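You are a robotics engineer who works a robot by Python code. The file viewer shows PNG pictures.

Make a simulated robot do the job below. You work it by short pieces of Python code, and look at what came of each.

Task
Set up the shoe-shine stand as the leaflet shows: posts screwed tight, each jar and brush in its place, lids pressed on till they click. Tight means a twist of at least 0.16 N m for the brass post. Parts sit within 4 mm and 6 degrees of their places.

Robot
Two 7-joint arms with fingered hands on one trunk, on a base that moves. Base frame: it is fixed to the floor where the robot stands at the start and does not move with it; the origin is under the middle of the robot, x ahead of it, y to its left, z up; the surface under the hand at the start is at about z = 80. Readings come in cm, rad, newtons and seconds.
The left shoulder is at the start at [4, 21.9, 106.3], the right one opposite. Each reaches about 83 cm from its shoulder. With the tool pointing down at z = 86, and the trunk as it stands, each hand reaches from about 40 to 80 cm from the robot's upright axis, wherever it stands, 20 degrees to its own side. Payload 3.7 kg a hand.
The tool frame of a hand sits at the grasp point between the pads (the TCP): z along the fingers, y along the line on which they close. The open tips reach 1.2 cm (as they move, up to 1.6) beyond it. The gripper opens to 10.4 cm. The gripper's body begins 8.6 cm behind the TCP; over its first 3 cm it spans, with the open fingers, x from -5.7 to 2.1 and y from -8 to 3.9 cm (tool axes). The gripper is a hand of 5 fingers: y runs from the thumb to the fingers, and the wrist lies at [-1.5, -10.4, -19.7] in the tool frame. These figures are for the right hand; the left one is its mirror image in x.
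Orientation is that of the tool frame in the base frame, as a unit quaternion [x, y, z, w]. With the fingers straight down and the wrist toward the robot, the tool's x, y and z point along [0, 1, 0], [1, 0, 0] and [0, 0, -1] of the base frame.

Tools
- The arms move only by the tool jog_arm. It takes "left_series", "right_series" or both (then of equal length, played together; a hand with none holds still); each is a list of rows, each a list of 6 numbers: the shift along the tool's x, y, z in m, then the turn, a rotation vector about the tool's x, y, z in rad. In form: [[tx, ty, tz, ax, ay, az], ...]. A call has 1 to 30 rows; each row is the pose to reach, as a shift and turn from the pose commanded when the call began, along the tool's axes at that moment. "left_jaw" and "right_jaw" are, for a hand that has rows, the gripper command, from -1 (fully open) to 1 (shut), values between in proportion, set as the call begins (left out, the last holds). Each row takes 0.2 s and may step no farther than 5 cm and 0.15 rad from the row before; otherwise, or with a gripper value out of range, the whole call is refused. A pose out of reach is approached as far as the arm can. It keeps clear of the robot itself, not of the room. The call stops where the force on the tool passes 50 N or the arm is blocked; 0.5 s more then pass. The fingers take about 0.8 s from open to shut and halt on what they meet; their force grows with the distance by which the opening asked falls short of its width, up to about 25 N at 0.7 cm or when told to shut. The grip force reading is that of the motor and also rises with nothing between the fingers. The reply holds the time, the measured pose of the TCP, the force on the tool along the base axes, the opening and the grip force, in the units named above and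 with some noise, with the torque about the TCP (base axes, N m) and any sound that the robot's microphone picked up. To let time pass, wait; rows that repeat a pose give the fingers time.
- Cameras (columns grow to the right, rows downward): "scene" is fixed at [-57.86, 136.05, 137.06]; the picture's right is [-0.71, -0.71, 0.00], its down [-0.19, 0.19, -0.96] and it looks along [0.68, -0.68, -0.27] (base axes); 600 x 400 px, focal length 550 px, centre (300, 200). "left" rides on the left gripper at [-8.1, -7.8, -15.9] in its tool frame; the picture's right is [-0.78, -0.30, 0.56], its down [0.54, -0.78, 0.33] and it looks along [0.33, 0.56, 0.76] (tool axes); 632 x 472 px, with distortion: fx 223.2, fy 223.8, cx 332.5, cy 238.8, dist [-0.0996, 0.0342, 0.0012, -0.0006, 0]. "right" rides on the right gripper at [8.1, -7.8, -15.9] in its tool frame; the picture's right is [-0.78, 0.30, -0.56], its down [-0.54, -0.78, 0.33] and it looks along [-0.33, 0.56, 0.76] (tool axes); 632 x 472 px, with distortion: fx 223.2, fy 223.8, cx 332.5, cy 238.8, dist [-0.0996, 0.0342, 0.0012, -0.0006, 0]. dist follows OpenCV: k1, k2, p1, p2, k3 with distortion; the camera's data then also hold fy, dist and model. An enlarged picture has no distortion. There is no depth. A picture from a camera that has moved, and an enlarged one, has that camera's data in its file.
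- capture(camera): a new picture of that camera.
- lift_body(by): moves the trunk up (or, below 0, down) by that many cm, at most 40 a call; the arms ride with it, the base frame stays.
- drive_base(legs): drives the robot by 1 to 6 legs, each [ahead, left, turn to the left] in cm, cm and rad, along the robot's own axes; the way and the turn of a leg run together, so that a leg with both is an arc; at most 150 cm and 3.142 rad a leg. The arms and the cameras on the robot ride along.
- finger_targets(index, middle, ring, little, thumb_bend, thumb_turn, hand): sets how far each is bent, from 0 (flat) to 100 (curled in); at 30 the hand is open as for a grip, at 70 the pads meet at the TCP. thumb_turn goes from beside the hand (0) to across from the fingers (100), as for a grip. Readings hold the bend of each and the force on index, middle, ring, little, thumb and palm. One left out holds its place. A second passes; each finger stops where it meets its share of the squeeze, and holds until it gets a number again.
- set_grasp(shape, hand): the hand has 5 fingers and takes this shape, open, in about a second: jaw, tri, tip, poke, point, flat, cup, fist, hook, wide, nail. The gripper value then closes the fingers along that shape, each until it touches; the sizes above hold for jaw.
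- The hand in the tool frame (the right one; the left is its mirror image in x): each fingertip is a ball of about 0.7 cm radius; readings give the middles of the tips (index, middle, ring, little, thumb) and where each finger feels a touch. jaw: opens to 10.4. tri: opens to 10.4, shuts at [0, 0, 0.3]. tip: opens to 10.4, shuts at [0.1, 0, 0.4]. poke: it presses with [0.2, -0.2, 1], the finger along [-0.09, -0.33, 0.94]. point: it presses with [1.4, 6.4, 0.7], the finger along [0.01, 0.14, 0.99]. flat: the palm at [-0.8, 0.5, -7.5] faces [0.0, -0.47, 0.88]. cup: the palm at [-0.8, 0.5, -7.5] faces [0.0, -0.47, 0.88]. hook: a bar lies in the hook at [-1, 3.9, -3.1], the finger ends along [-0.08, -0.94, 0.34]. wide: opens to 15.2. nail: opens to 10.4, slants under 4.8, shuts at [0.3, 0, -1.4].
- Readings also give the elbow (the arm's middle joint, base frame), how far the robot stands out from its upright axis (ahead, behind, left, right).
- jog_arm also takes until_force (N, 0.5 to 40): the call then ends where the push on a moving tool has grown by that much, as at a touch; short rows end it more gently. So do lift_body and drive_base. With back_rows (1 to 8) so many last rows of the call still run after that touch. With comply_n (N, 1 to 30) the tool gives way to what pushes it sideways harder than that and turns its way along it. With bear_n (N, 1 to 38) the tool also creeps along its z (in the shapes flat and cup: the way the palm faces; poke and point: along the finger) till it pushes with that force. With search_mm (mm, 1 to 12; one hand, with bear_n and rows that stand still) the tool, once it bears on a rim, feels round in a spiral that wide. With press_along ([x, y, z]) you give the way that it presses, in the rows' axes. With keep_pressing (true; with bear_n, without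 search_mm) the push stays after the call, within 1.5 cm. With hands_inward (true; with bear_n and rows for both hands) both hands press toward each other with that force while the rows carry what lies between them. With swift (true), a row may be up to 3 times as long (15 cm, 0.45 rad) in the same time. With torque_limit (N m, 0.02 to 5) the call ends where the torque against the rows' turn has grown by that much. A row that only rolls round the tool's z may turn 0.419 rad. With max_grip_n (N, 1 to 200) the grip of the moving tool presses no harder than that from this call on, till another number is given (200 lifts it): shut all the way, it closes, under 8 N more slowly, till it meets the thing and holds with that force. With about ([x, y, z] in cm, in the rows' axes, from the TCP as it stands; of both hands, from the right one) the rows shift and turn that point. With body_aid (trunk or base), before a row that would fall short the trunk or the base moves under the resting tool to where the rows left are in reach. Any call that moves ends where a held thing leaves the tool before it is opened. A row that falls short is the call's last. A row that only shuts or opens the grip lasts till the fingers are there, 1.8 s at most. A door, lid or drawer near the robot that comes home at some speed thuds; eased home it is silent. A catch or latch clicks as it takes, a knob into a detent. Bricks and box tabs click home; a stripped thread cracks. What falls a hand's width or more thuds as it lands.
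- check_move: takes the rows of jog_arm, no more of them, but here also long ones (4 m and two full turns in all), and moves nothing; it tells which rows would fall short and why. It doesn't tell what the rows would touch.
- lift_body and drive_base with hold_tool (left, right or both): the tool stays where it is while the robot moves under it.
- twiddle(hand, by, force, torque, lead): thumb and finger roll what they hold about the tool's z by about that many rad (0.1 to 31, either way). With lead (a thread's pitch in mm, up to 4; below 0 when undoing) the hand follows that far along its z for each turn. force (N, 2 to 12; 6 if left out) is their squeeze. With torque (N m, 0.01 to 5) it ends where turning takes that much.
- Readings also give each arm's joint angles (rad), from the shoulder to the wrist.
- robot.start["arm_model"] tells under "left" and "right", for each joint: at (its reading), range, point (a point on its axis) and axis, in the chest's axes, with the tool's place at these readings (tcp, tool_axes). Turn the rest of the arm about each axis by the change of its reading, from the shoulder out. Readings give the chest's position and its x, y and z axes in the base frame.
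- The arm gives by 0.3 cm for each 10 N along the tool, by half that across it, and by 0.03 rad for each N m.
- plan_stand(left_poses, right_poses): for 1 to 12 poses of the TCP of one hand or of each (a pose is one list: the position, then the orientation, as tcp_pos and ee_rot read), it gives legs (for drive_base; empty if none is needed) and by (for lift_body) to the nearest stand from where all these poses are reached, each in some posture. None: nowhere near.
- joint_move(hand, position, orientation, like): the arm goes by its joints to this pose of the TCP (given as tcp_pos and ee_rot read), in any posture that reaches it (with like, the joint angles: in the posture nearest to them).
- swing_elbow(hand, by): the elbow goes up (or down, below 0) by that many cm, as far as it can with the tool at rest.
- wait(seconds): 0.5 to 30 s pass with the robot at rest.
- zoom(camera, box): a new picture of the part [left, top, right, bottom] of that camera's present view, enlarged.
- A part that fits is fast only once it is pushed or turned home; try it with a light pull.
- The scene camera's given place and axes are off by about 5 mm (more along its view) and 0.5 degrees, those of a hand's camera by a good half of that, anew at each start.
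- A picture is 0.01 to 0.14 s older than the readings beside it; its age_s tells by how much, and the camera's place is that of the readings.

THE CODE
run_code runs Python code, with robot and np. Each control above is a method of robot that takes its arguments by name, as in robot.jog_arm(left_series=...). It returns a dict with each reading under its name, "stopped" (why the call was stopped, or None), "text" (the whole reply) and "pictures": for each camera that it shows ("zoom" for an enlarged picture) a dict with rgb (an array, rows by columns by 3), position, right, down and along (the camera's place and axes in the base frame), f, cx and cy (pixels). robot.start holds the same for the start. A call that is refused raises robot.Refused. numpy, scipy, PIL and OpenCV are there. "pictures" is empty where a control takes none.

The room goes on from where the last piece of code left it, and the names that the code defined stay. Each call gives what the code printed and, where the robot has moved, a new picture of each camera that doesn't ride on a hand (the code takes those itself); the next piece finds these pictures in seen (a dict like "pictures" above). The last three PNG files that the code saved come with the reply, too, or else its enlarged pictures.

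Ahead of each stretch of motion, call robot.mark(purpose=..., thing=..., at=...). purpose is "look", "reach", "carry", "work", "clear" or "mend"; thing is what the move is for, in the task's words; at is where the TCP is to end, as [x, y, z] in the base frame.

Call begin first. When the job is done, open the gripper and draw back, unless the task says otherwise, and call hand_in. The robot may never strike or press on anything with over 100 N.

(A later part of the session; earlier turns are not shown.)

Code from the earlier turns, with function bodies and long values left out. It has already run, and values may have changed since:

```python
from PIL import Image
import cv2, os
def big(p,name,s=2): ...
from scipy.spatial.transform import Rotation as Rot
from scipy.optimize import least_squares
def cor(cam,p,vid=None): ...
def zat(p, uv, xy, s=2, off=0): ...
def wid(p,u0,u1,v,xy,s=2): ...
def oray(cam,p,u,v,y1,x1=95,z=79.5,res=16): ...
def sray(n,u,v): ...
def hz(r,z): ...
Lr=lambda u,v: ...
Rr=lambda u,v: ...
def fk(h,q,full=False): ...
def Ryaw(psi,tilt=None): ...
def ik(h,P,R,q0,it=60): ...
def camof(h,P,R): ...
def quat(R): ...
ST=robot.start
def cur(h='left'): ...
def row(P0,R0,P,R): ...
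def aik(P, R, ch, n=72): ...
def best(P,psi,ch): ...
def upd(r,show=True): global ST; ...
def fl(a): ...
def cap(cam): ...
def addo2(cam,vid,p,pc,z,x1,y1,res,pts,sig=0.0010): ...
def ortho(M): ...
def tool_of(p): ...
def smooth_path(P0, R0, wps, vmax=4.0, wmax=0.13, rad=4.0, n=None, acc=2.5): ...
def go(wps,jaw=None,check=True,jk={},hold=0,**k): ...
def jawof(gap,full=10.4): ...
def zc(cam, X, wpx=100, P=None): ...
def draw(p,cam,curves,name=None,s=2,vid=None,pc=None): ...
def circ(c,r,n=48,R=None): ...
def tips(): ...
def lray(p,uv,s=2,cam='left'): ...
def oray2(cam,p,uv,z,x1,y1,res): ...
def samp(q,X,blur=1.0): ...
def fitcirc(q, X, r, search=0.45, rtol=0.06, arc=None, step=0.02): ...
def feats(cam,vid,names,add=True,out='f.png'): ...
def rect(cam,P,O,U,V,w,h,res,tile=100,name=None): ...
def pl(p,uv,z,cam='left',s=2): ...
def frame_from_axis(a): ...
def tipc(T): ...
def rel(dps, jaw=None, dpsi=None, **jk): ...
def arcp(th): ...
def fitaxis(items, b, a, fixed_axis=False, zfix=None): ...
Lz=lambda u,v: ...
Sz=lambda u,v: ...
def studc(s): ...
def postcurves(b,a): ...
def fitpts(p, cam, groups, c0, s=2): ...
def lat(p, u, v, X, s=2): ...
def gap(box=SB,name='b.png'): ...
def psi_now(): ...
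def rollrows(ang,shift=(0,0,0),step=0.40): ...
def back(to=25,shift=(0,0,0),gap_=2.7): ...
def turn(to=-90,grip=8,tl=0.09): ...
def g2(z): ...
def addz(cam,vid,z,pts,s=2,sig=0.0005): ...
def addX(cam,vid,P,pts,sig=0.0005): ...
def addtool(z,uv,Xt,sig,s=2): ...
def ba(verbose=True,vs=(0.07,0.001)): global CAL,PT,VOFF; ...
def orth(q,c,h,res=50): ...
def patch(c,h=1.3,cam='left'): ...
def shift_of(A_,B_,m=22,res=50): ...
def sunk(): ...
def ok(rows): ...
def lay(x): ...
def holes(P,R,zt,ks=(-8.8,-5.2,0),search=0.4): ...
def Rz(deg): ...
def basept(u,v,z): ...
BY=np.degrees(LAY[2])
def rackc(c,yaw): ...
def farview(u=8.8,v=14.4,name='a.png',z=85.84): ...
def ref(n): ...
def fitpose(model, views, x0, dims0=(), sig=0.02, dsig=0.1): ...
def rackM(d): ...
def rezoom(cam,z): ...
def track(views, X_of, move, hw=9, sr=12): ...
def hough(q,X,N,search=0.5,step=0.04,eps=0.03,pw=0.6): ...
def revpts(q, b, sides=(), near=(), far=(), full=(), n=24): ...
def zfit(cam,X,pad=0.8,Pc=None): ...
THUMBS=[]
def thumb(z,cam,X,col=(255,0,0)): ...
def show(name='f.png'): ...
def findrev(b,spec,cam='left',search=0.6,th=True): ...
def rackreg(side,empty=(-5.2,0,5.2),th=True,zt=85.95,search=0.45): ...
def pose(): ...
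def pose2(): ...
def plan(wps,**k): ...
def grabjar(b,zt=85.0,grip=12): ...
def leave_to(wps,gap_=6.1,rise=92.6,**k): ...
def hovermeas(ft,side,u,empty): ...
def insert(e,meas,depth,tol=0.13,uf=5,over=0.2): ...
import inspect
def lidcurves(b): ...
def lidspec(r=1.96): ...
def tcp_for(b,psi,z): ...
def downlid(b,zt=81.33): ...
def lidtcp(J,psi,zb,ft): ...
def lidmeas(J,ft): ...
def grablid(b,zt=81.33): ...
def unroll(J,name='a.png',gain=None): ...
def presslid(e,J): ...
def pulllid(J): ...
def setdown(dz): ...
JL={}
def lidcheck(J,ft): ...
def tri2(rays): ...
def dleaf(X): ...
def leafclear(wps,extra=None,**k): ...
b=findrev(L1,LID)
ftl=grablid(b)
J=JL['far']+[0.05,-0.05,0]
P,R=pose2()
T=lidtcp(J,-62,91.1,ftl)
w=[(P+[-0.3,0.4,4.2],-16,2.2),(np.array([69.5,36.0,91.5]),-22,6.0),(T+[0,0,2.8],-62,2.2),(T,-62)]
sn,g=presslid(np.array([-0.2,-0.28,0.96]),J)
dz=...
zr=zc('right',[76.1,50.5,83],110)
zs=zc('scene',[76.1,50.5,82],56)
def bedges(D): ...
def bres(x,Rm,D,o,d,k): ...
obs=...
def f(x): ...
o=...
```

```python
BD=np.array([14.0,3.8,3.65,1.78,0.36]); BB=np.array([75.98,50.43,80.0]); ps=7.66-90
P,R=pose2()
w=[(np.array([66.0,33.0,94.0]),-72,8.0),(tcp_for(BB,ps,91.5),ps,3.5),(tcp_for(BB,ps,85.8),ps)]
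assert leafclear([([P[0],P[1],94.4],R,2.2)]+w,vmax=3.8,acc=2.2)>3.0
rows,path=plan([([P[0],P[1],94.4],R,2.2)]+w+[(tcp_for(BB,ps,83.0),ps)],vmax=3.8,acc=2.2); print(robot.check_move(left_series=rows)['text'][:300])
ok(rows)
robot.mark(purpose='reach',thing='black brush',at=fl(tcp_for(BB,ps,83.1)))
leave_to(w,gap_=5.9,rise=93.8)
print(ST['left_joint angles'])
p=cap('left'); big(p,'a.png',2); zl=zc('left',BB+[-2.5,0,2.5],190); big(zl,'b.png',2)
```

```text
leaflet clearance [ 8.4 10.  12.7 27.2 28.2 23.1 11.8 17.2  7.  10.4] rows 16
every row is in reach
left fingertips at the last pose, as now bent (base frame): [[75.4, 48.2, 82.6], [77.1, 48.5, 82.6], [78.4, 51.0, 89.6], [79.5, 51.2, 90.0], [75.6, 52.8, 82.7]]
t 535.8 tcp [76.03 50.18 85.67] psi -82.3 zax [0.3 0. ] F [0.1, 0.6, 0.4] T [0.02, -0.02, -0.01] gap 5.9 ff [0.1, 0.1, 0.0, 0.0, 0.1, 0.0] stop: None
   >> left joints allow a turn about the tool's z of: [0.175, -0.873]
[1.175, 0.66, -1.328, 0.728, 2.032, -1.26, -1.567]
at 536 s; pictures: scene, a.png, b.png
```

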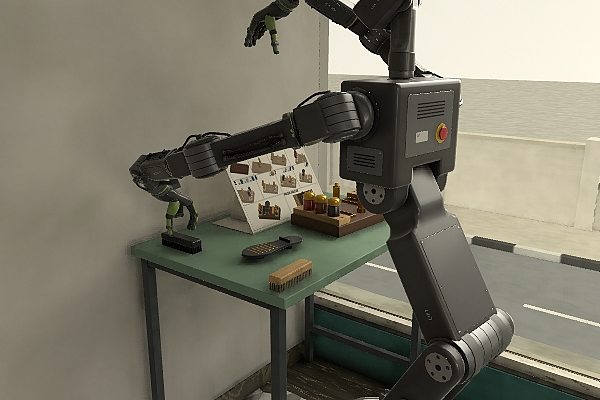

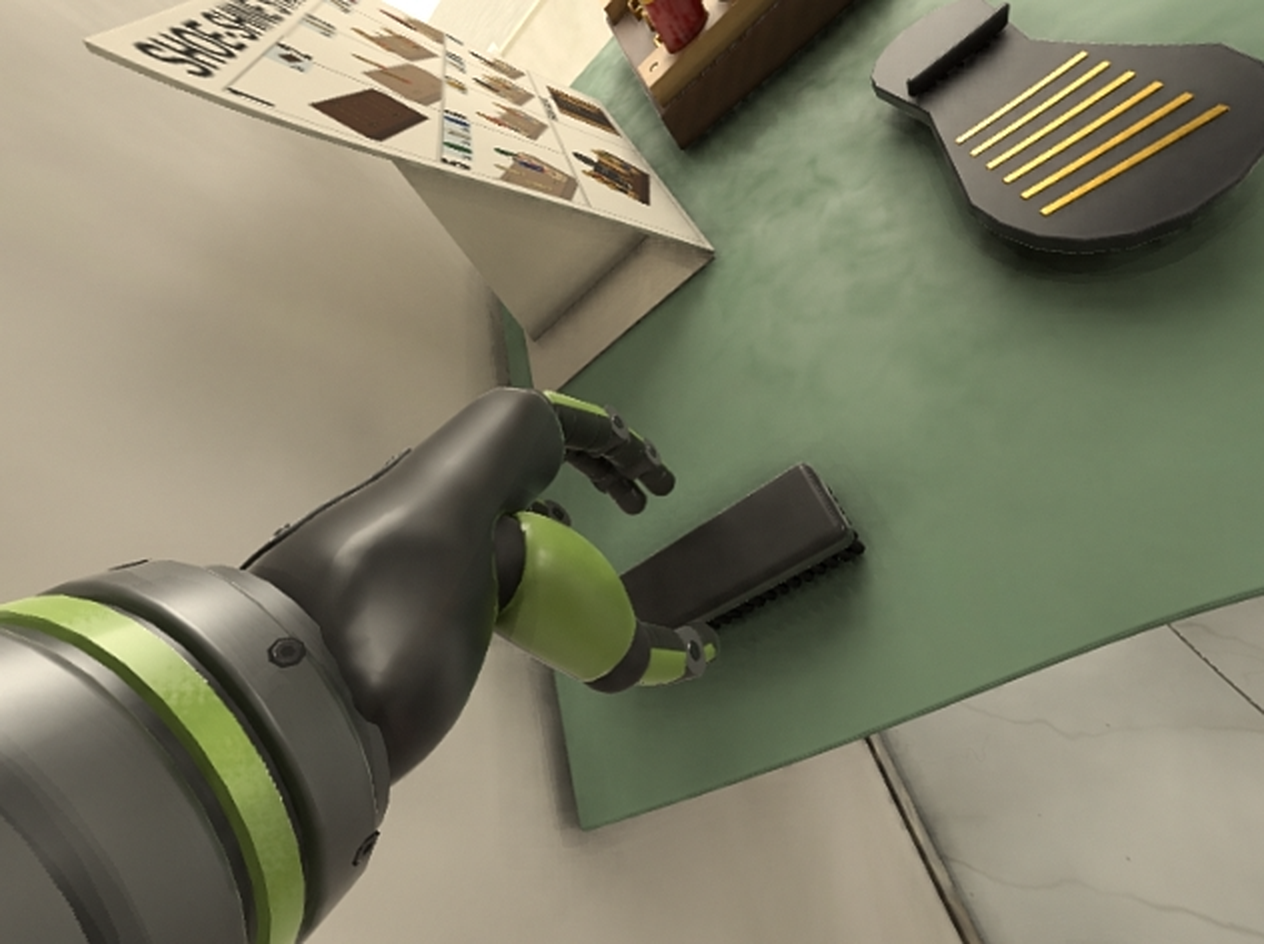

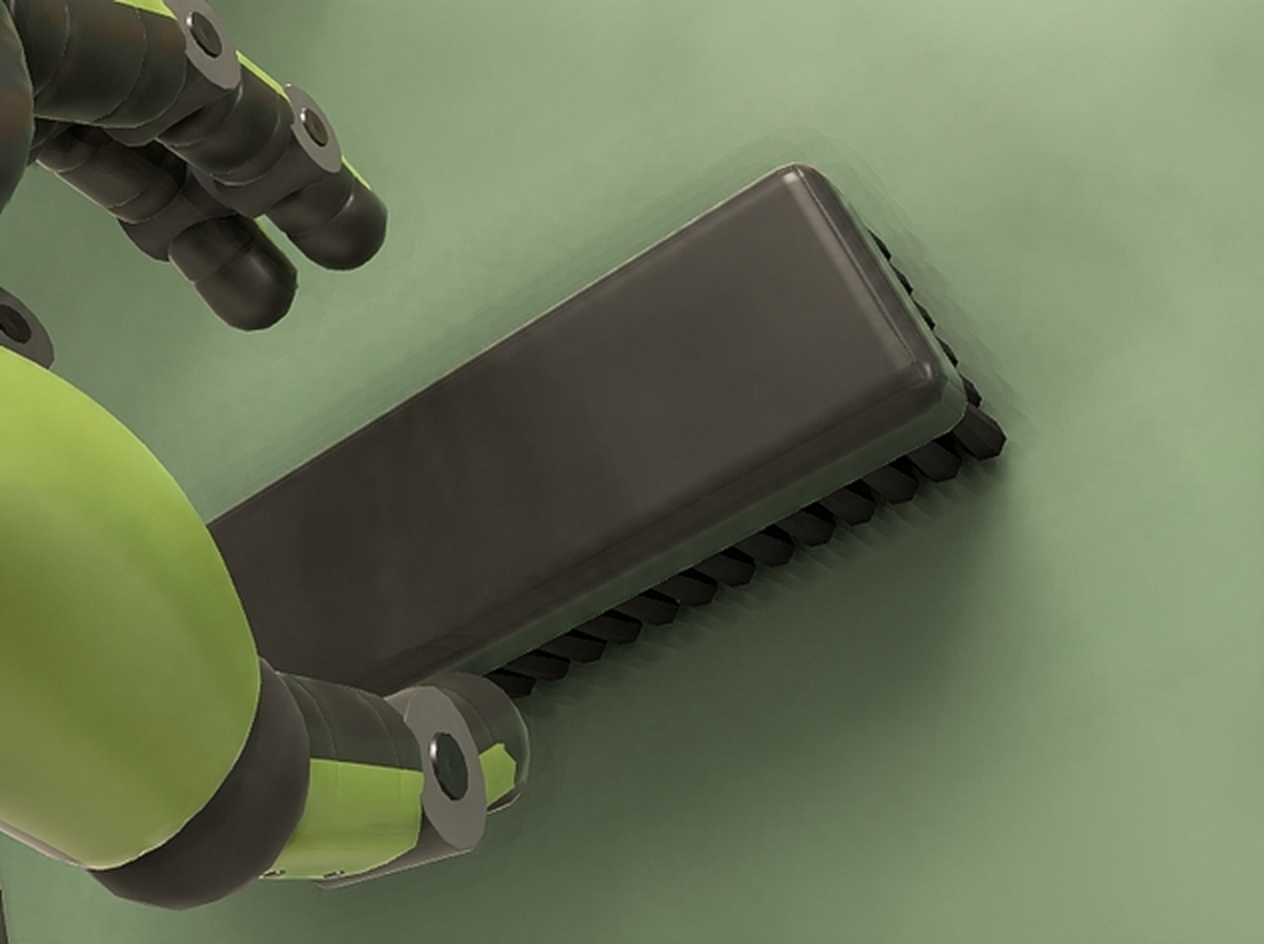

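```python
def bsil(q,x,Rm,D,k,ts):
    p0,e,out=[np.array(v,float) for v in bedges(D)[k]]; Pp=x+(p0+np.outer(ts,e))@Rm.T; d=Pp-q['position']; d/=np.linalg.norm(d,axis=1)[:,None]
    n=np.cross(Rm@e,d); n/=np.linalg.norm(n,axis=1)[:,None]; n*=np.sign(n@(Rm@out))[:,None]; return Pp+D[4]*n,n
def edgefind(q,X,N,sr,eps=0.025,along=None):
    s=np.arange(-sr,sr+1e-6,0.005); Y=X[:,None]+s[None,:,None]*N[:,None]
    g=0
    for a in ((-0.06,0,0.06) if along is not None else (0,)):
        sh=a*np.asarray(along) if along is not None else 0
        g=g+np.sqrt(samp(q,Y+sh+eps*N[:,None],0.7)+6)-np.sqrt(samp(q,Y+sh-eps*N[:,None],0.7)+6)
    g=np.linalg.norm(g,axis=-1)*np.exp(-0.5*(s/(0.8*sr))**2); i=g.argmax(1); return X+s[i][:,None]*N
HANDE={'tR':(-6.3,1.2,22),'bL':(-6.3,-1.6,14),'bN':(-1.4,1.4,8),'tN':None}
def brushfit(x,Rm,cam='left',z=None,E=None,free=(0.5,0.5,0.003,0.0005,0.0005,0.1),srs=(0.35,0.15,0.08),th=True):
    E={k:v for k,v in (E or HANDE).items() if v}; x0=np.array(x,float); R0=Rm.copy(); x=x0.copy()
    if z is None:
        Pc=cap(cam); z=zfit(cam,np.vstack([bsil(cor(cam,Pc),x,Rm,BD,k,np.linspace(*v))[0] for k,v in E.items()]),0.8,Pc=Pc)
    q=cor(cam,z); p=np.zeros(6)
    for sr in srs:
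        ob=[]
        for k,v in E.items():
            X,N=bsil(q,x,Rm,BD,k,np.linspace(*v)); Y=edgefind(q,X,N,sr,along=Rm@np.array(bedges(BD)[k][1],float))
            ob+=[(k,(y-q['position'])/np.linalg.norm(y-q['position']),y) for y in Y]
        def f(p): R_=Rot.from_rotvec(p[3:]).as_matrix()@R0; return np.r_[[bres(x0+p[:3],R_,BD,q['position'],d,k)/0.015 for k,d,_ in ob],p/np.array(free)]
        o=least_squares(f,p,loss='cauchy',x_scale=[1,1,1,.1,.1,.1]); p=o.x; x=x0+p[:3]; Rm=Rot.from_rotvec(p[3:]).as_matrix()@R0
    if th: THUMBS.append(draw(z,cam,[(np.array([y for _,_,y in ob]),(0,255,255))]+[(bsil(q,x,Rm,BD,k,np.linspace(v[0],v[1],2*v[2]))[0],(255,0,0)) for k,v in E.items()],s=1))
    print('  brush',x,'yaw %.2f'%np.degrees(np.arctan2(Rm[1,0],Rm[0,0])),'tilt',np.round(np.degrees(Rm[:2,2]),1),'res',{k:round(float(np.median([r_ for r_,(k2,_,_) in zip(o.fun,ob) if k2==k])*0.015),3) for k in E}); return x,Rm
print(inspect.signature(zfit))
xb,Rb=brushfit(BB,Rz(7.66)); Image.fromarray(cv2.resize(THUMBS.pop(),None,fx=2,fy=2)).save('a.png'); print(pose()[0])
```

```text
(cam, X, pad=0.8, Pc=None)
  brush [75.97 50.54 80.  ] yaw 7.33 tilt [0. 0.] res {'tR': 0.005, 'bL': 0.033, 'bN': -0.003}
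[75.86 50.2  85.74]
at 536 s; pictures: a.png
```

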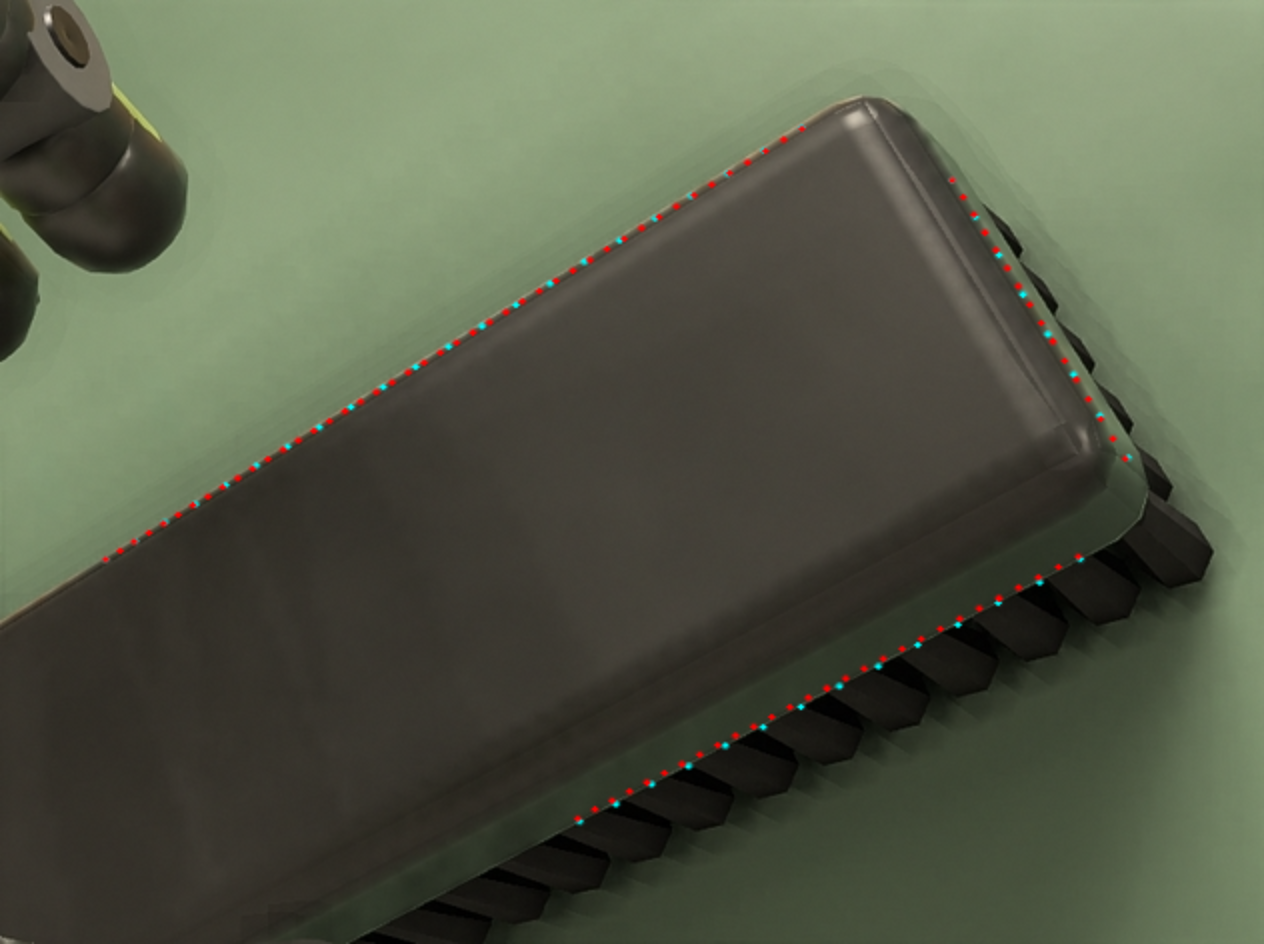

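```python
P,R=pose(); z0=pose2()[0][2]; d=np.r_[np.array([75.9,50.52])+0.1*R[:2,1]-P[:2],0]*0.85; dz=83.1-z0
rel([d*.7+[0,0,dz*.25],d+[0,0,dz*.6],d+[0,0,dz*.88],d+[0,0,dz]])
upd(robot.jog_arm(left_series=[[0]*6]*2,left_jaw=1.0,max_grip_n=16)); print(ST.get('left_touch'),ST['left_fingertips'])
HANDE={'tR':(-6.3,-0.5,22),'bL':(-6.3,-2.0,14),'bN':(-1.4,1.4,8)}
xb,Rb=brushfit(xb,Rb); Image.fromarray(cv2.resize(THUMBS.pop(),None,fx=2,fy=2)).save('a.png'); P,R=pose(); print(P,R.T@(xb-P))
zs=zc('scene',BB+[0,0,4],60); big(zs,'b.png',2)
```

```text
t 537.0 tcp [75.97 50.28 83.24] psi -82.4 zax [0.3 0. ] F [0.1, 0.5, 0.1] T [0.04, 0.03, 0.03] gap 5.9 ff [0.0, 0.1, 0.0, 0.0, 0.0, 0.0] stop: None
   >> left joints allow a turn about the tool's z of: [0.175, -0.873]
t 539.1 tcp [75.84 50.39 83.11] psi -82.4 zax [0.3 0. ] F [-0.8, 0.5, 0.4] T [0.02, 0.03, -0.02] gap 3.26 ff [7.3, 7.8, 0.1, 0.0, 15.1, 0.1] stop: None
   >> left joints allow a turn about the tool's z of: [0.175, -0.873]
[[-0.92, 1.82, 0.4], [0.9, 1.78, 0.41], None, None, [-0.01, -2.11, 0.26]] [[-0.93, 2.22, 0.36], [0.87, 2.18, 0.4], [2.36, -0.72, -6.32], [3.63, -0.79, -6.76], [0.03, -2.55, 0.3]]
  brush [75.92 50.6  80.  ] yaw 7.15 tilt [0. 0.] res {'tR': 0.006, 'bL': 0.044, 'bN': 0.001}
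[75.91 50.43 83.16] [ 0.02 -0.17  3.15]
at 539 s; pictures: scene, a.png, b.png
```

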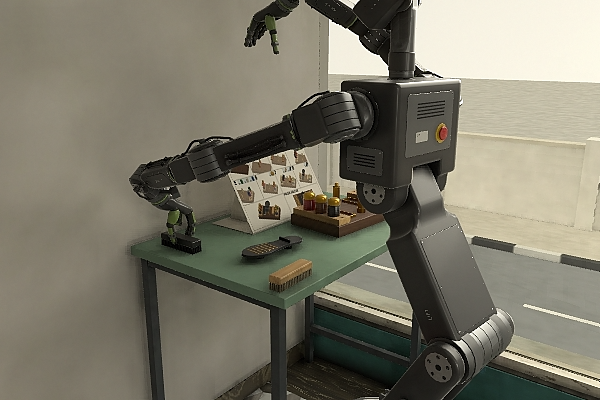

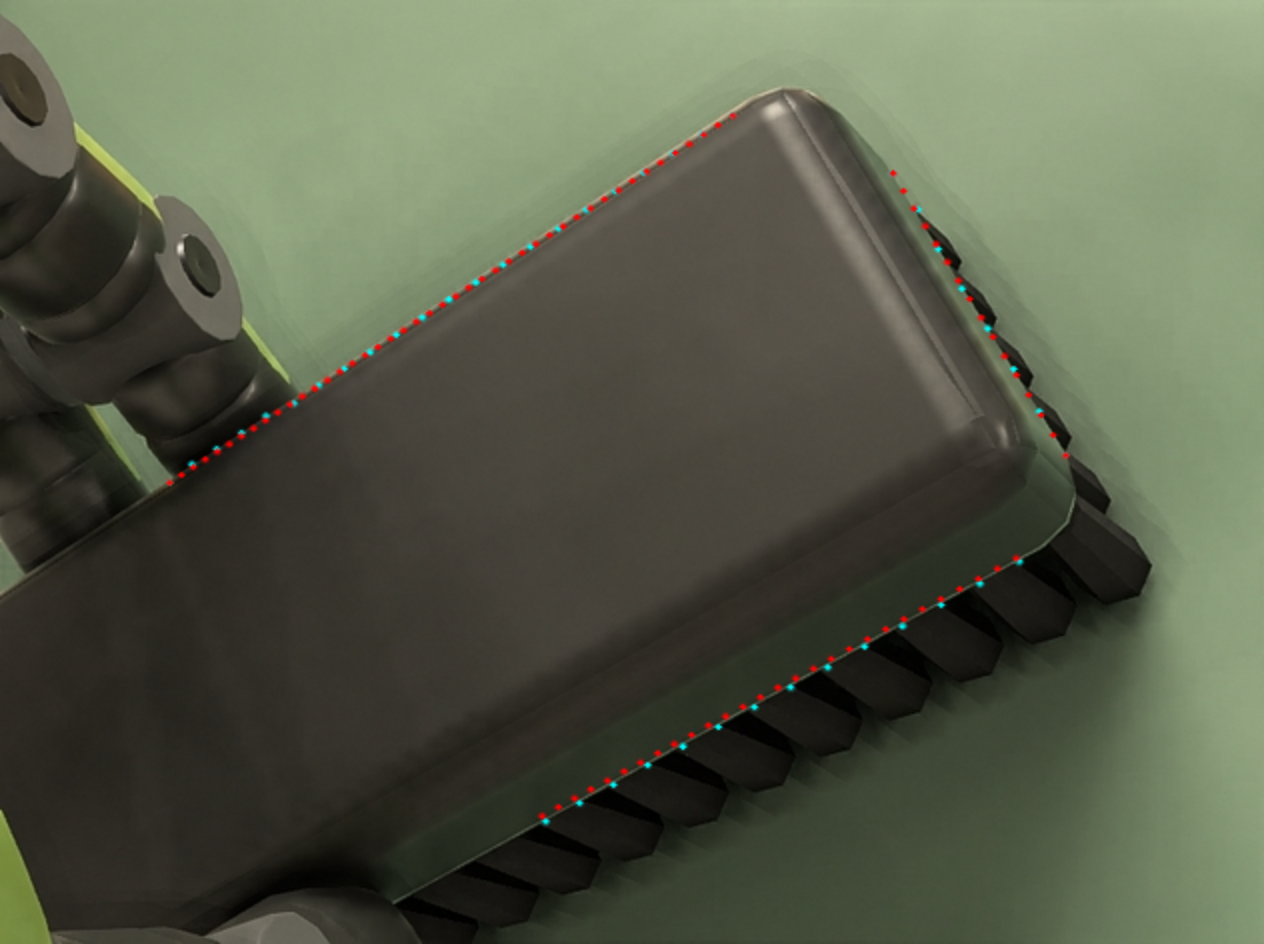

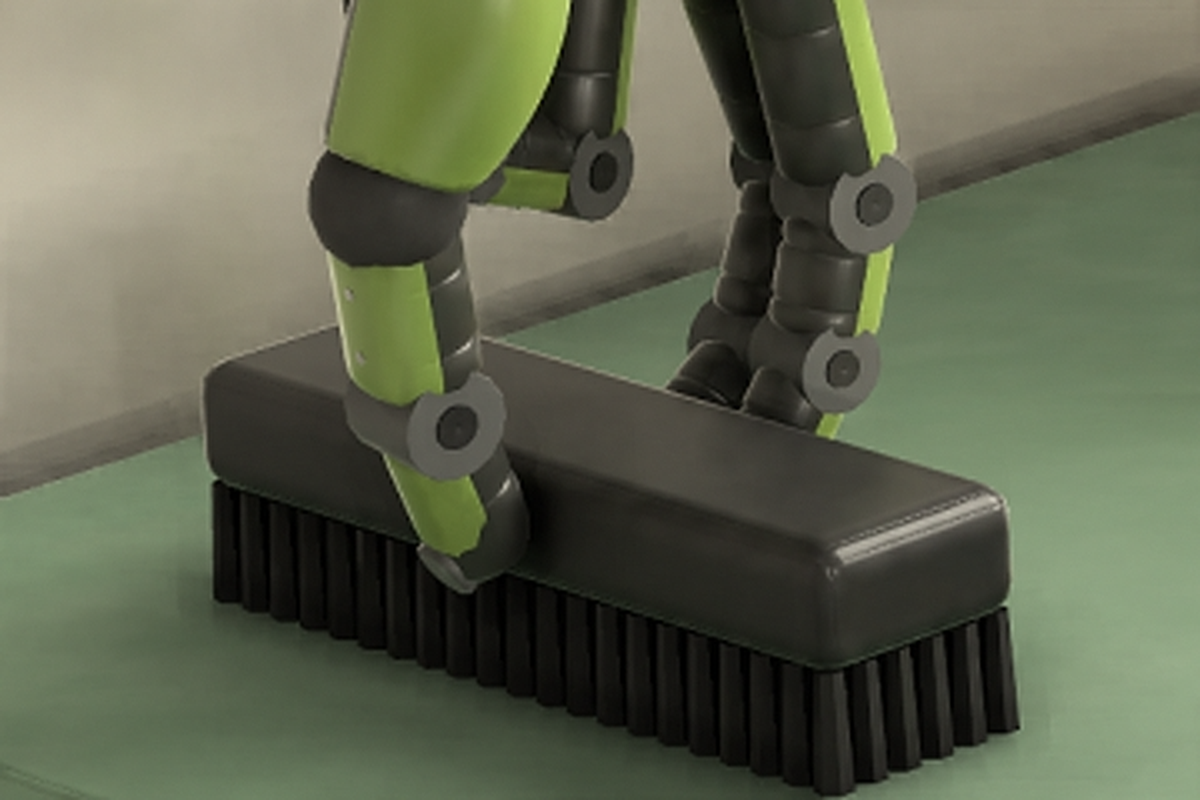

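```python
bt=R.T@(xb-P); bR=R.T@Rb
def tcp_of(x,Rm,bt,bR): Rt=Rm@bR.T; return x-Rt@bt,Rt
FL_=basept(0,7.8,84.0); T,RT=tcp_of(FL_+[0,0,1.6],Rz(BY),bt,bR); print(T,np.degrees(np.arctan2(RT[1,1],RT[0,1])),RT[:,2])
P,R=pose2()
w=[(P+[-0.6,-0.3,8.0],R,4.0),(np.array([63.5,37.0,97.5]),-86,7.0),(np.r_[T[:2]+[0,-0.7],98.0],RT,3.0),(T+[0,-0.25,1.6],RT,1.0),(T,RT)]
BX=np.array([[7,2,3.15],[7,-2,3.15],[7,2,-0.5],[7,-2,-0.5]])
assert leafclear(w,BX,vmax=3.9,acc=1.6)>3.0
robot.mark(purpose='carry',thing='black brush',at=fl(T-[0,0,1.6]))
go(w,vmax=3.9,acc=1.6); print(ST.get('left_touch'))
P,R=pose(); xb,Rb=brushfit(P+R@bt,R@bR,free=(0.5,0.5,0.02,0.005,0.01,0.1)); Image.fromarray(cv2.resize(THUMBS.pop(),None,fx=2,fy=2)).save('a.png'); print(FL_,R.T@(xb-P))
big(cap('right'),'b.png',2); zs=zc('scene',FL_+[0,0,3],70); big(zs,'c.png',2)
```

```text
[58.31  1.54 88.75] -88.15285633604644 [ 0.01 -0.   -1.  ]
leaflet clearance [13.3 14.  16.4 30.9 30.7 24.6 15.4 20.6 11.8 14.6  6.9  7.7  8.7  9.4] rows 20
t 544.1 tcp [58.69  1.51 88.9 ] psi -87.8 zax [0.1 0. ] F [0.9, 0.2, -0.6] T [-0.04, 0.01, -0.01] gap 3.21 ff [7.5, 7.6, 0.0, 0.1, 15.1, 0.1] stop: None
   >> left joints allow a turn about the tool's z of: [1.047, -1.745]
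[[-0.92, 1.8, 0.42], [0.86, 1.75, 0.4], None, None, [-0.08, -2.11, 0.29]]
  brush [58.64  1.87 86.01] yaw 2.20 tilt [0. 0.] res {'tR': -0.003, 'bL': -0.0, 'bN': -0.001}
[58.34  1.7  84.  ] [ 0.04 -0.31  2.94]
at 544 s; pictures: scene, a.png, b.png, c.png
```

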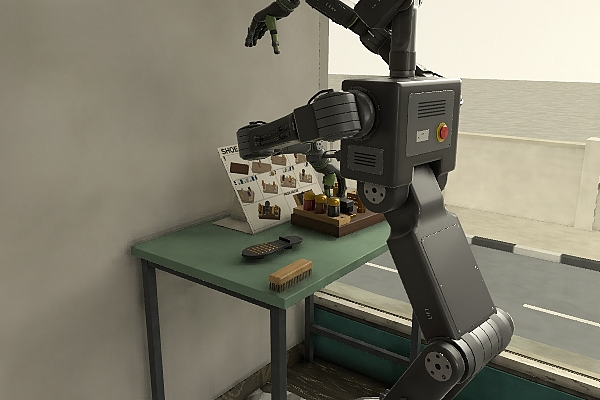

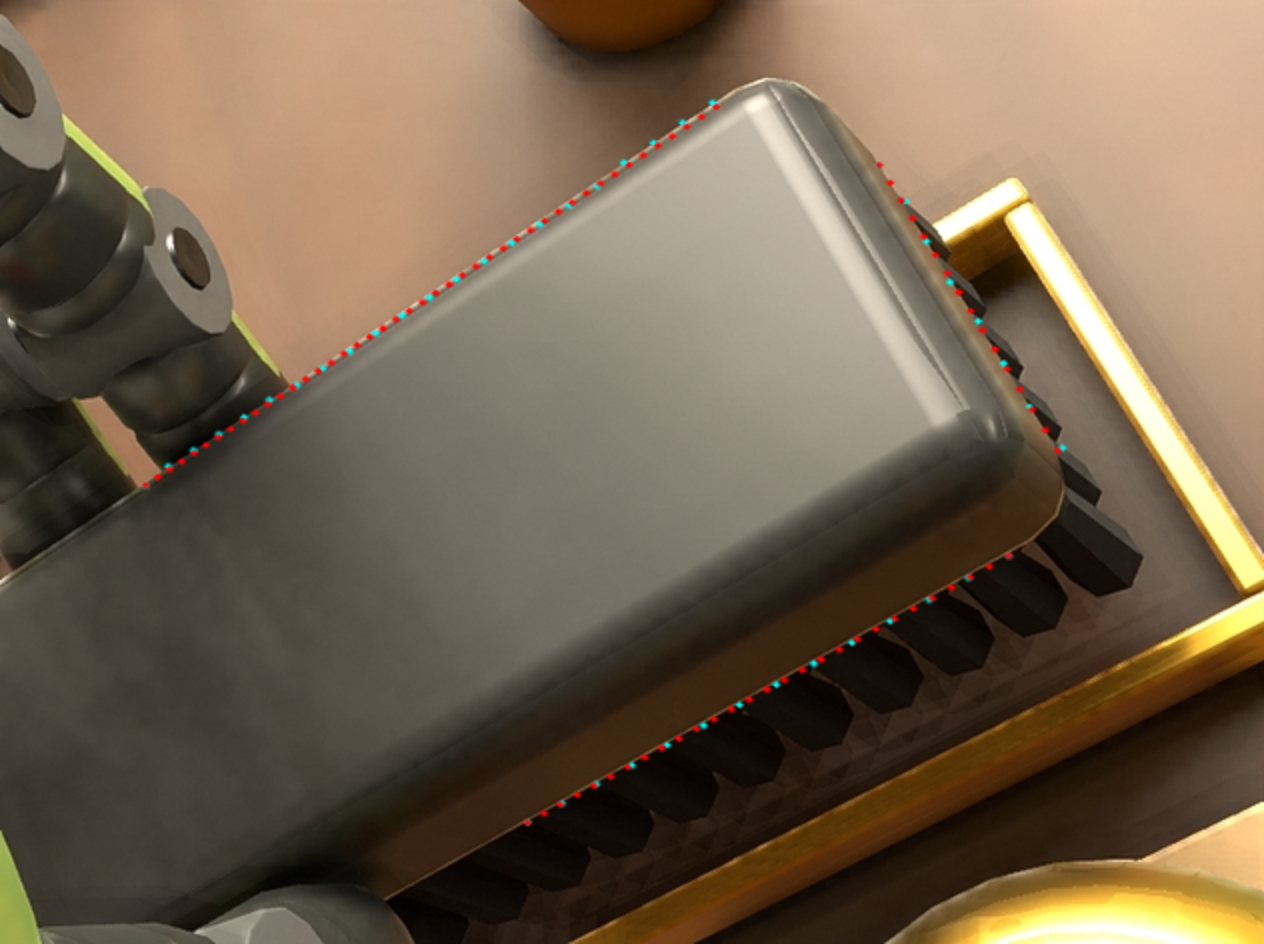

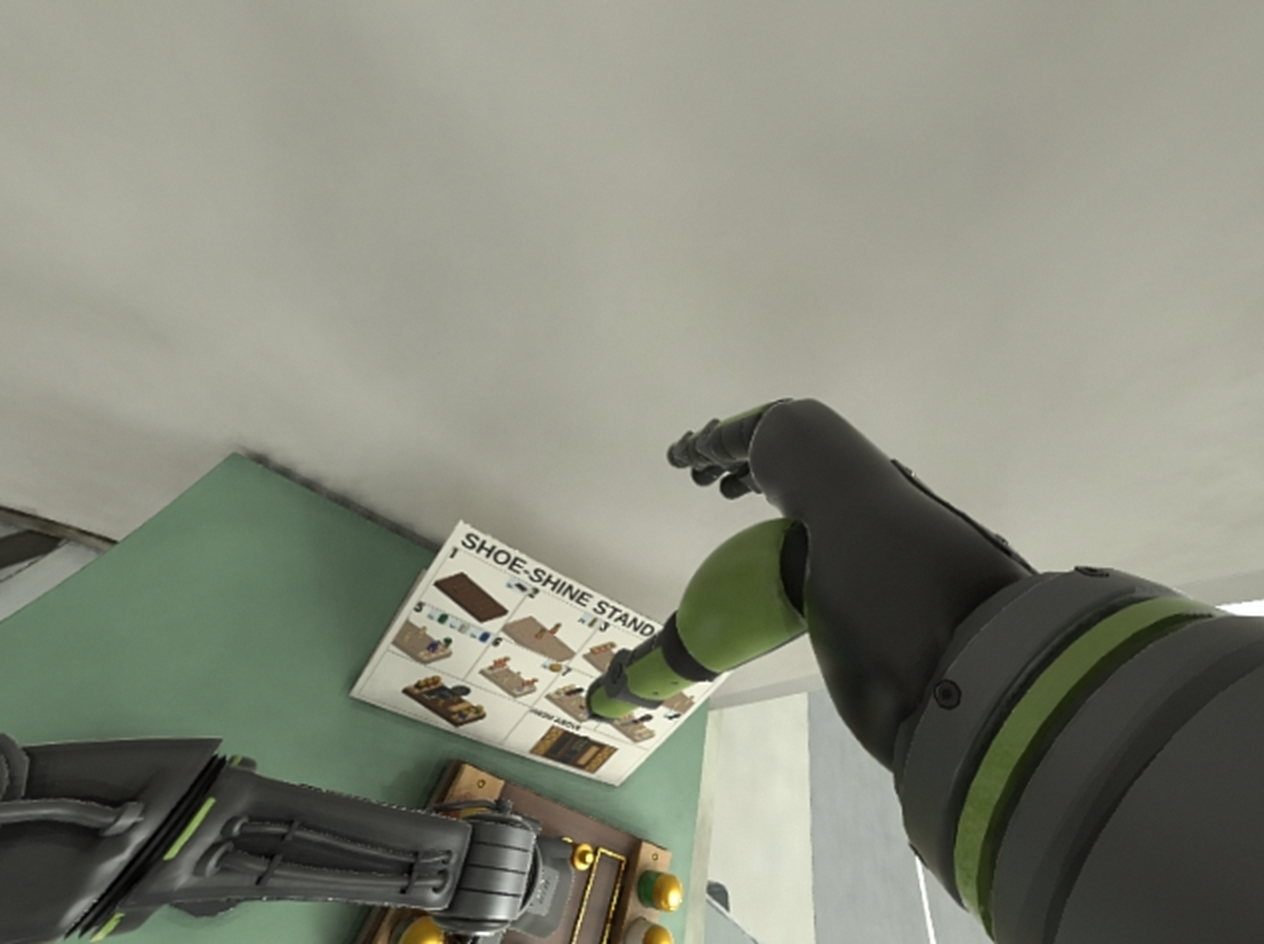

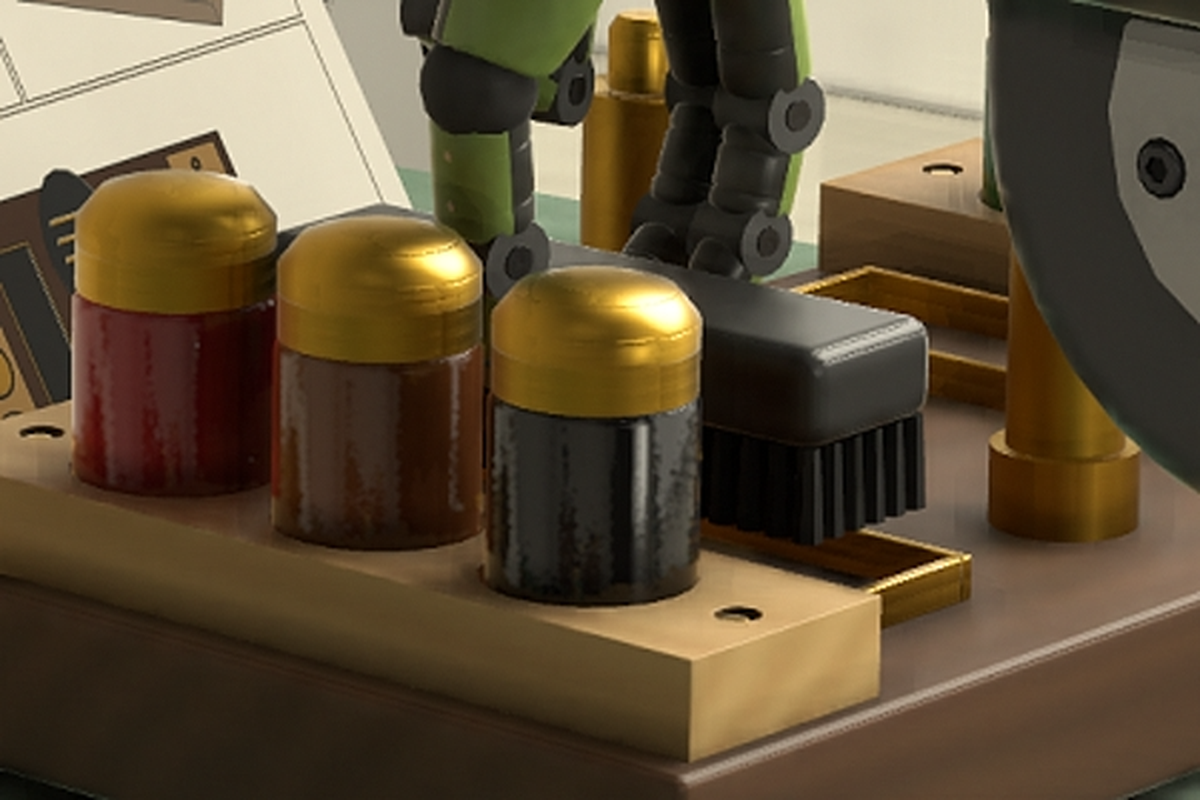

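```python
BD=np.array([14.0,3.83,3.65,1.76,0.36])
def planeview(q,c,yaw,u0,u1,v0,v1,res=110,gain=1.0):
    uu,vv=np.meshgrid(np.arange(u1,u0,-1/res),np.arange(v1,v0,-1/res),indexing='ij'); X=c+np.stack([uu,vv,0*uu],-1)@Rz(yaw).T
    return np.clip(samp(q,X,0.5)*gain,0,255).astype(np.uint8).copy(),(lambda u,v:(int(round((v1-v)*res)),int(round((u1-u)*res))))
def brushview(F,xb,Rb,name='a.png'):
    z=zc('left',F+Rz(BY)@[-4.3,0,1.6],150); q=cor('left',z); yb=np.degrees(np.arctan2(Rb[1,0],Rb[0,0]))
    a,px=planeview(q,F+[0,0,0.89],BY,-8.2,-0.2,-3,3)
    for hu,hv,col in ((7.43,2.31,(0,255,255)),(7.13,2.01,(255,0,0))):
        for t in np.arange(-hu,0,0.25): cv2.circle(a,px(t,hv),1,col,-1); cv2.circle(a,px(t,-hv),1,col,-1)
        for t in np.arange(-hv,hv,0.25): cv2.circle(a,px(-hu,t),1,col,-1)
    b,px=planeview(q,xb,yb,-8.2,-0.2,-3,3,gain=2.0)
    for t in np.arange(-7,0,0.25): cv2.circle(b,px(t,1.9),1,(255,0,0),-1); cv2.circle(b,px(t,-1.9),1,(255,0,0),-1)
    for t in np.arange(-1.9,1.9,0.25): cv2.circle(b,px(-7,t),1,(255,0,0),-1)
    Image.fromarray(np.hstack([a,b])).save(name); return z
P,R=pose(); xb,Rb=brushfit(P+R@bt,R@bR); THUMBS.clear(); print(R.T@(xb-P),'err',Rz(BY).T@(xb-FL_))
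z=brushview(FL_,xb,Rb)
```

```text
brush [58.66  1.75 85.79] yaw 1.95 tilt [0.1 0. ] res {'tR': 0.007, 'bL': 0.008, 'bN': -0.0}
[ 0.06 -0.18  3.15] err [0.32 0.04 1.79]
at 544 s; pictures: a.png
```

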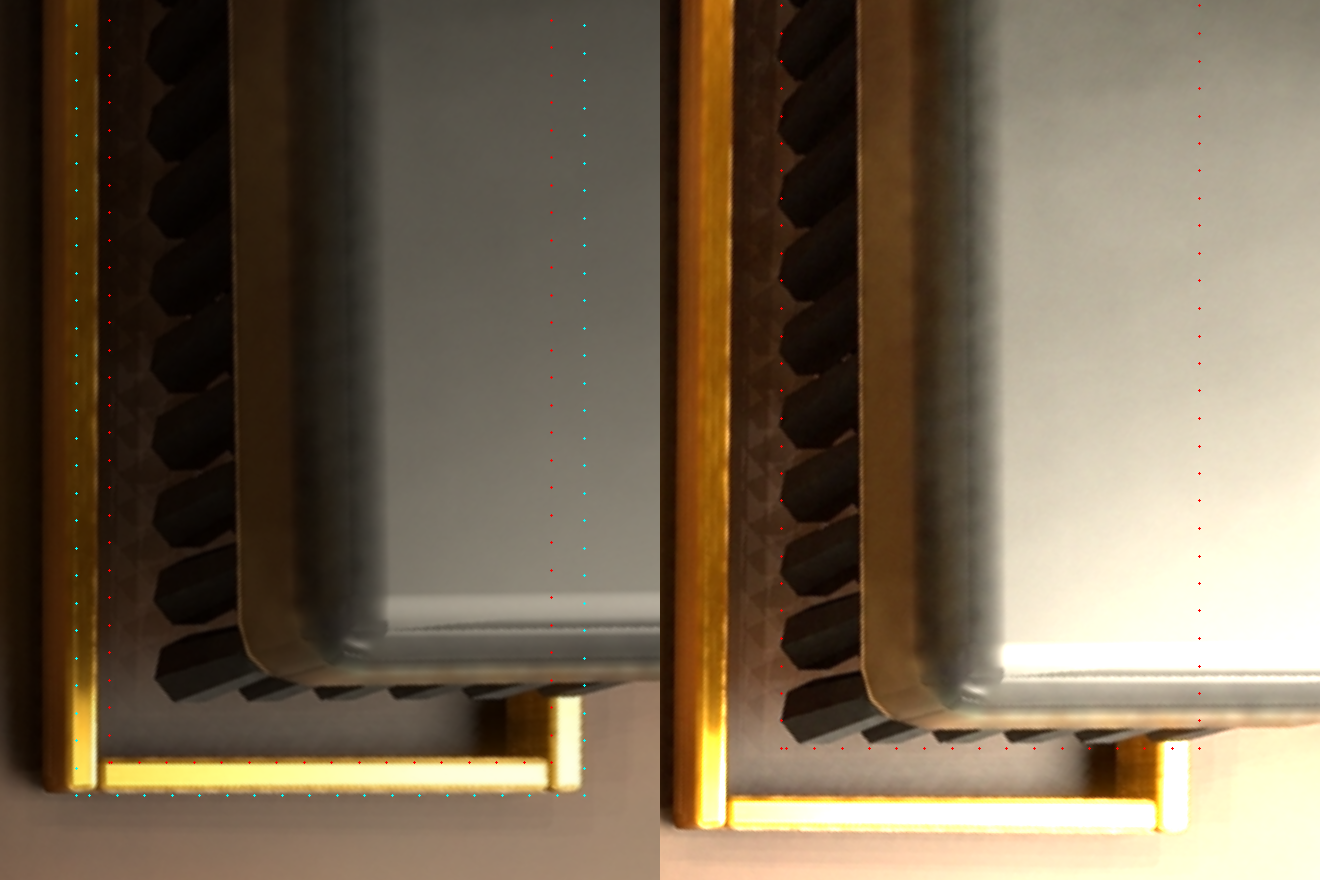

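```python
d=Rz(BY)@np.array([-0.29,-0.04,0])*0.8
rel([d*.6+[0,0,-0.3],d+[0,0,-0.62]],dpsi=[-0.5,-0.8])
bR=Rz(0)@bR
P,R=pose(); xb,Rb=brushfit(P+R@bt,R@bR); THUMBS.clear(); print(R.T@(xb-P),'err',Rz(BY).T@(xb-FL_))
z=brushview(FL_,xb,Rb); zs=zc('scene',FL_+[-6,0,2],36); big(zs,'c.png',2)
```

```text
t 544.8 tcp [58.5   1.45 88.3 ] psi -88.7 zax [-0.   0.1] F [-0.7, 0.6, -0.5] T [0.02, -0.01, -0.01] gap 3.21 ff [7.5, 7.5, 0.0, 0.1, 15.0, 0.0] stop: None
   >> left joints allow a turn about the tool's z of: [0.873, -1.745]
  brush [58.46  1.64 85.21] yaw 0.97 tilt [ 0.4 -0. ] res {'tR': 0.007, 'bL': 0.008, 'bN': -0.0}
[ 0.06 -0.19  3.15] err [ 0.12 -0.07  1.21]
at 545 s; pictures: scene, a.png, c.png
```

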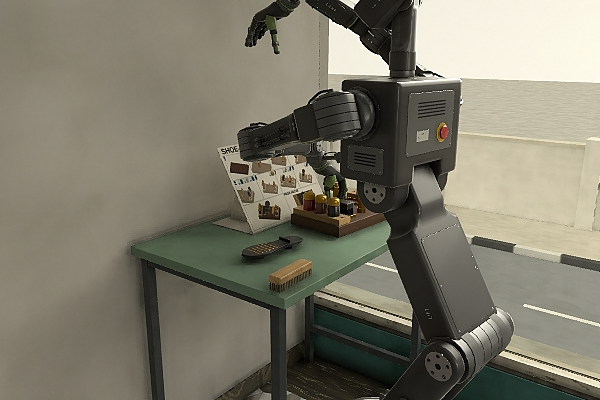

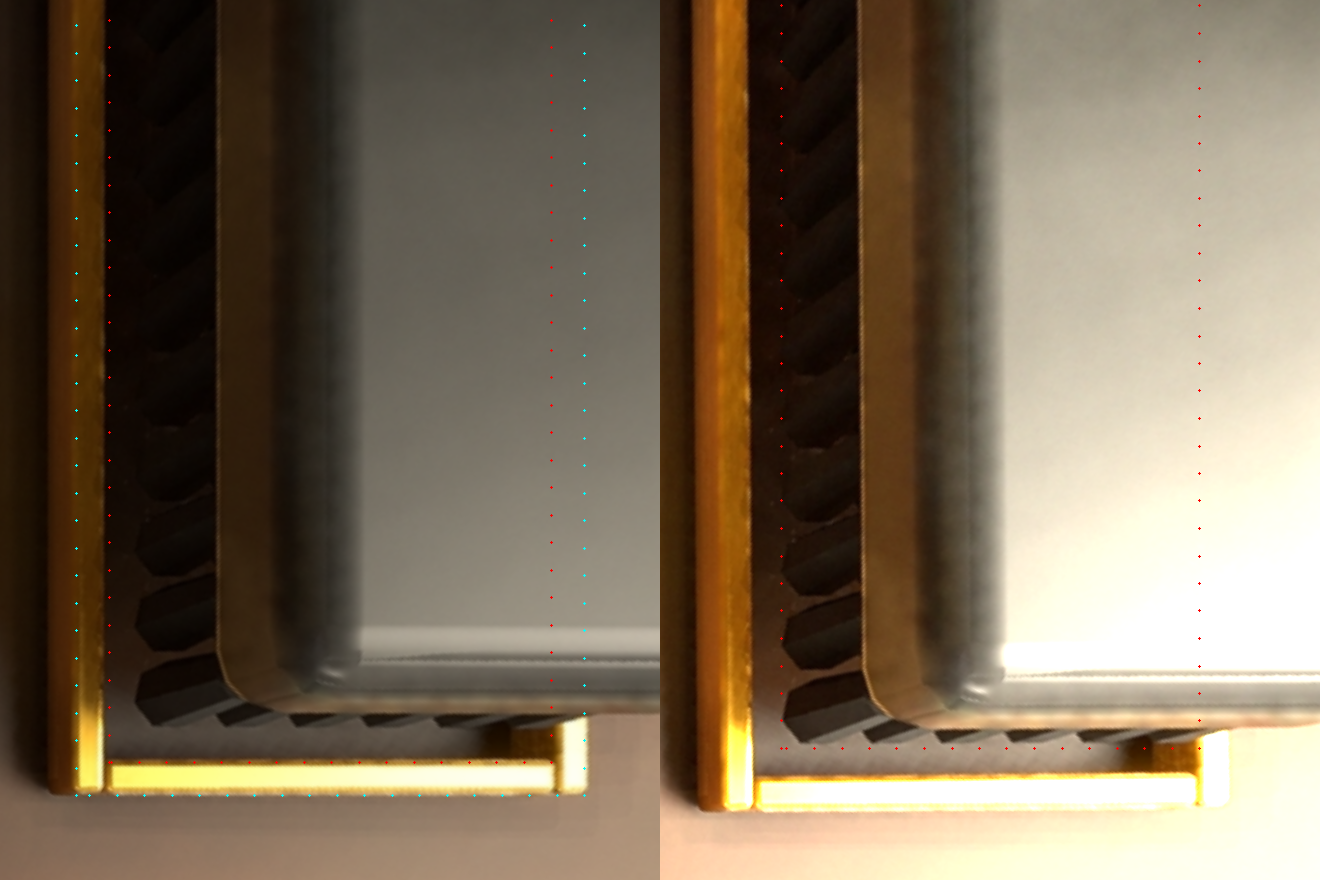

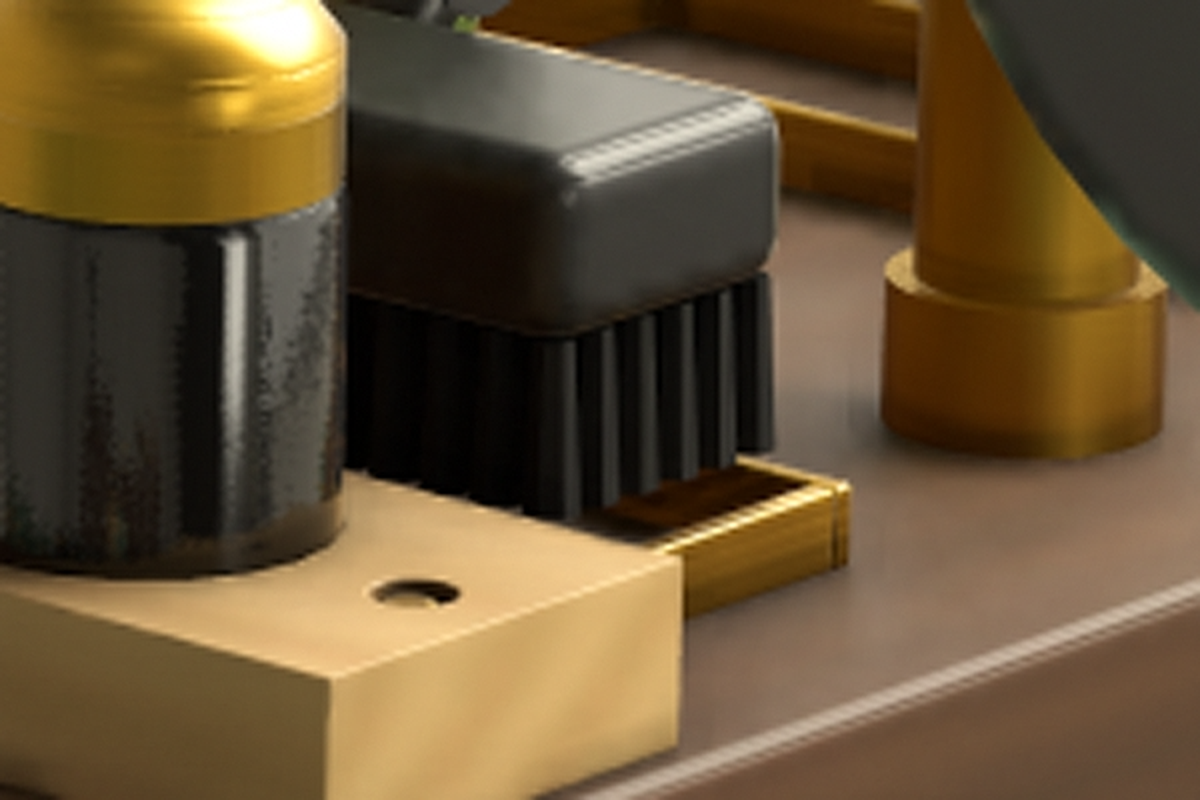

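```python
z0=pose2()[0][2]; d=Rz(BY)@np.array([-0.1,0.03,0])*0.8
r=rel([d+[0,0,-z] for z in (0.12,0.32,0.55,0.85,1.1,1.28,1.45)],until_force=3); print('gone',z0-pose2()[0][2])
P,R=pose(); xb,Rb=brushfit(P+R@bt,R@bR); THUMBS.clear(); print(R.T@(xb-P),'err',Rz(BY).T@(xb-FL_))
z=brushview(FL_,xb,Rb); zs=zc('scene',FL_+[-3,0,3],60); big(zs,'c.png',2)
```

```text
t 546.8 tcp [58.35  1.45 87.16] psi -89.0 zax [-0.   0.1] F [-0.3, -0.1, 0.7] T [0.01, -0.02, -0.01] gap 3.21 ff [7.8, 7.4, 0.0, 0.1, 15.5, 0.0] stop: stopped in row 7 (left hand): the force on the tool changed by as much as was asked; the commanded pose now lies on the row's line, as far along as the tool got
   >> left joints allow a turn about the tool's z of: [0.873, -1.745] | stopped in row 7 (left hand): the force on the tool changed by as much as was asked; the commanded pose now lies on the row's line, as far along as the tool got
gone 1.1392644930696747
  brush [58.37  1.66 84.07] yaw 1.31 tilt [ 0.3 -0.1] res {'tR': 0.002, 'bL': 0.005, 'bN': 0.001}
[ 0.03 -0.21  3.15] err [ 0.03 -0.05  0.07]
at 547 s; pictures: scene, a.png, c.png
```

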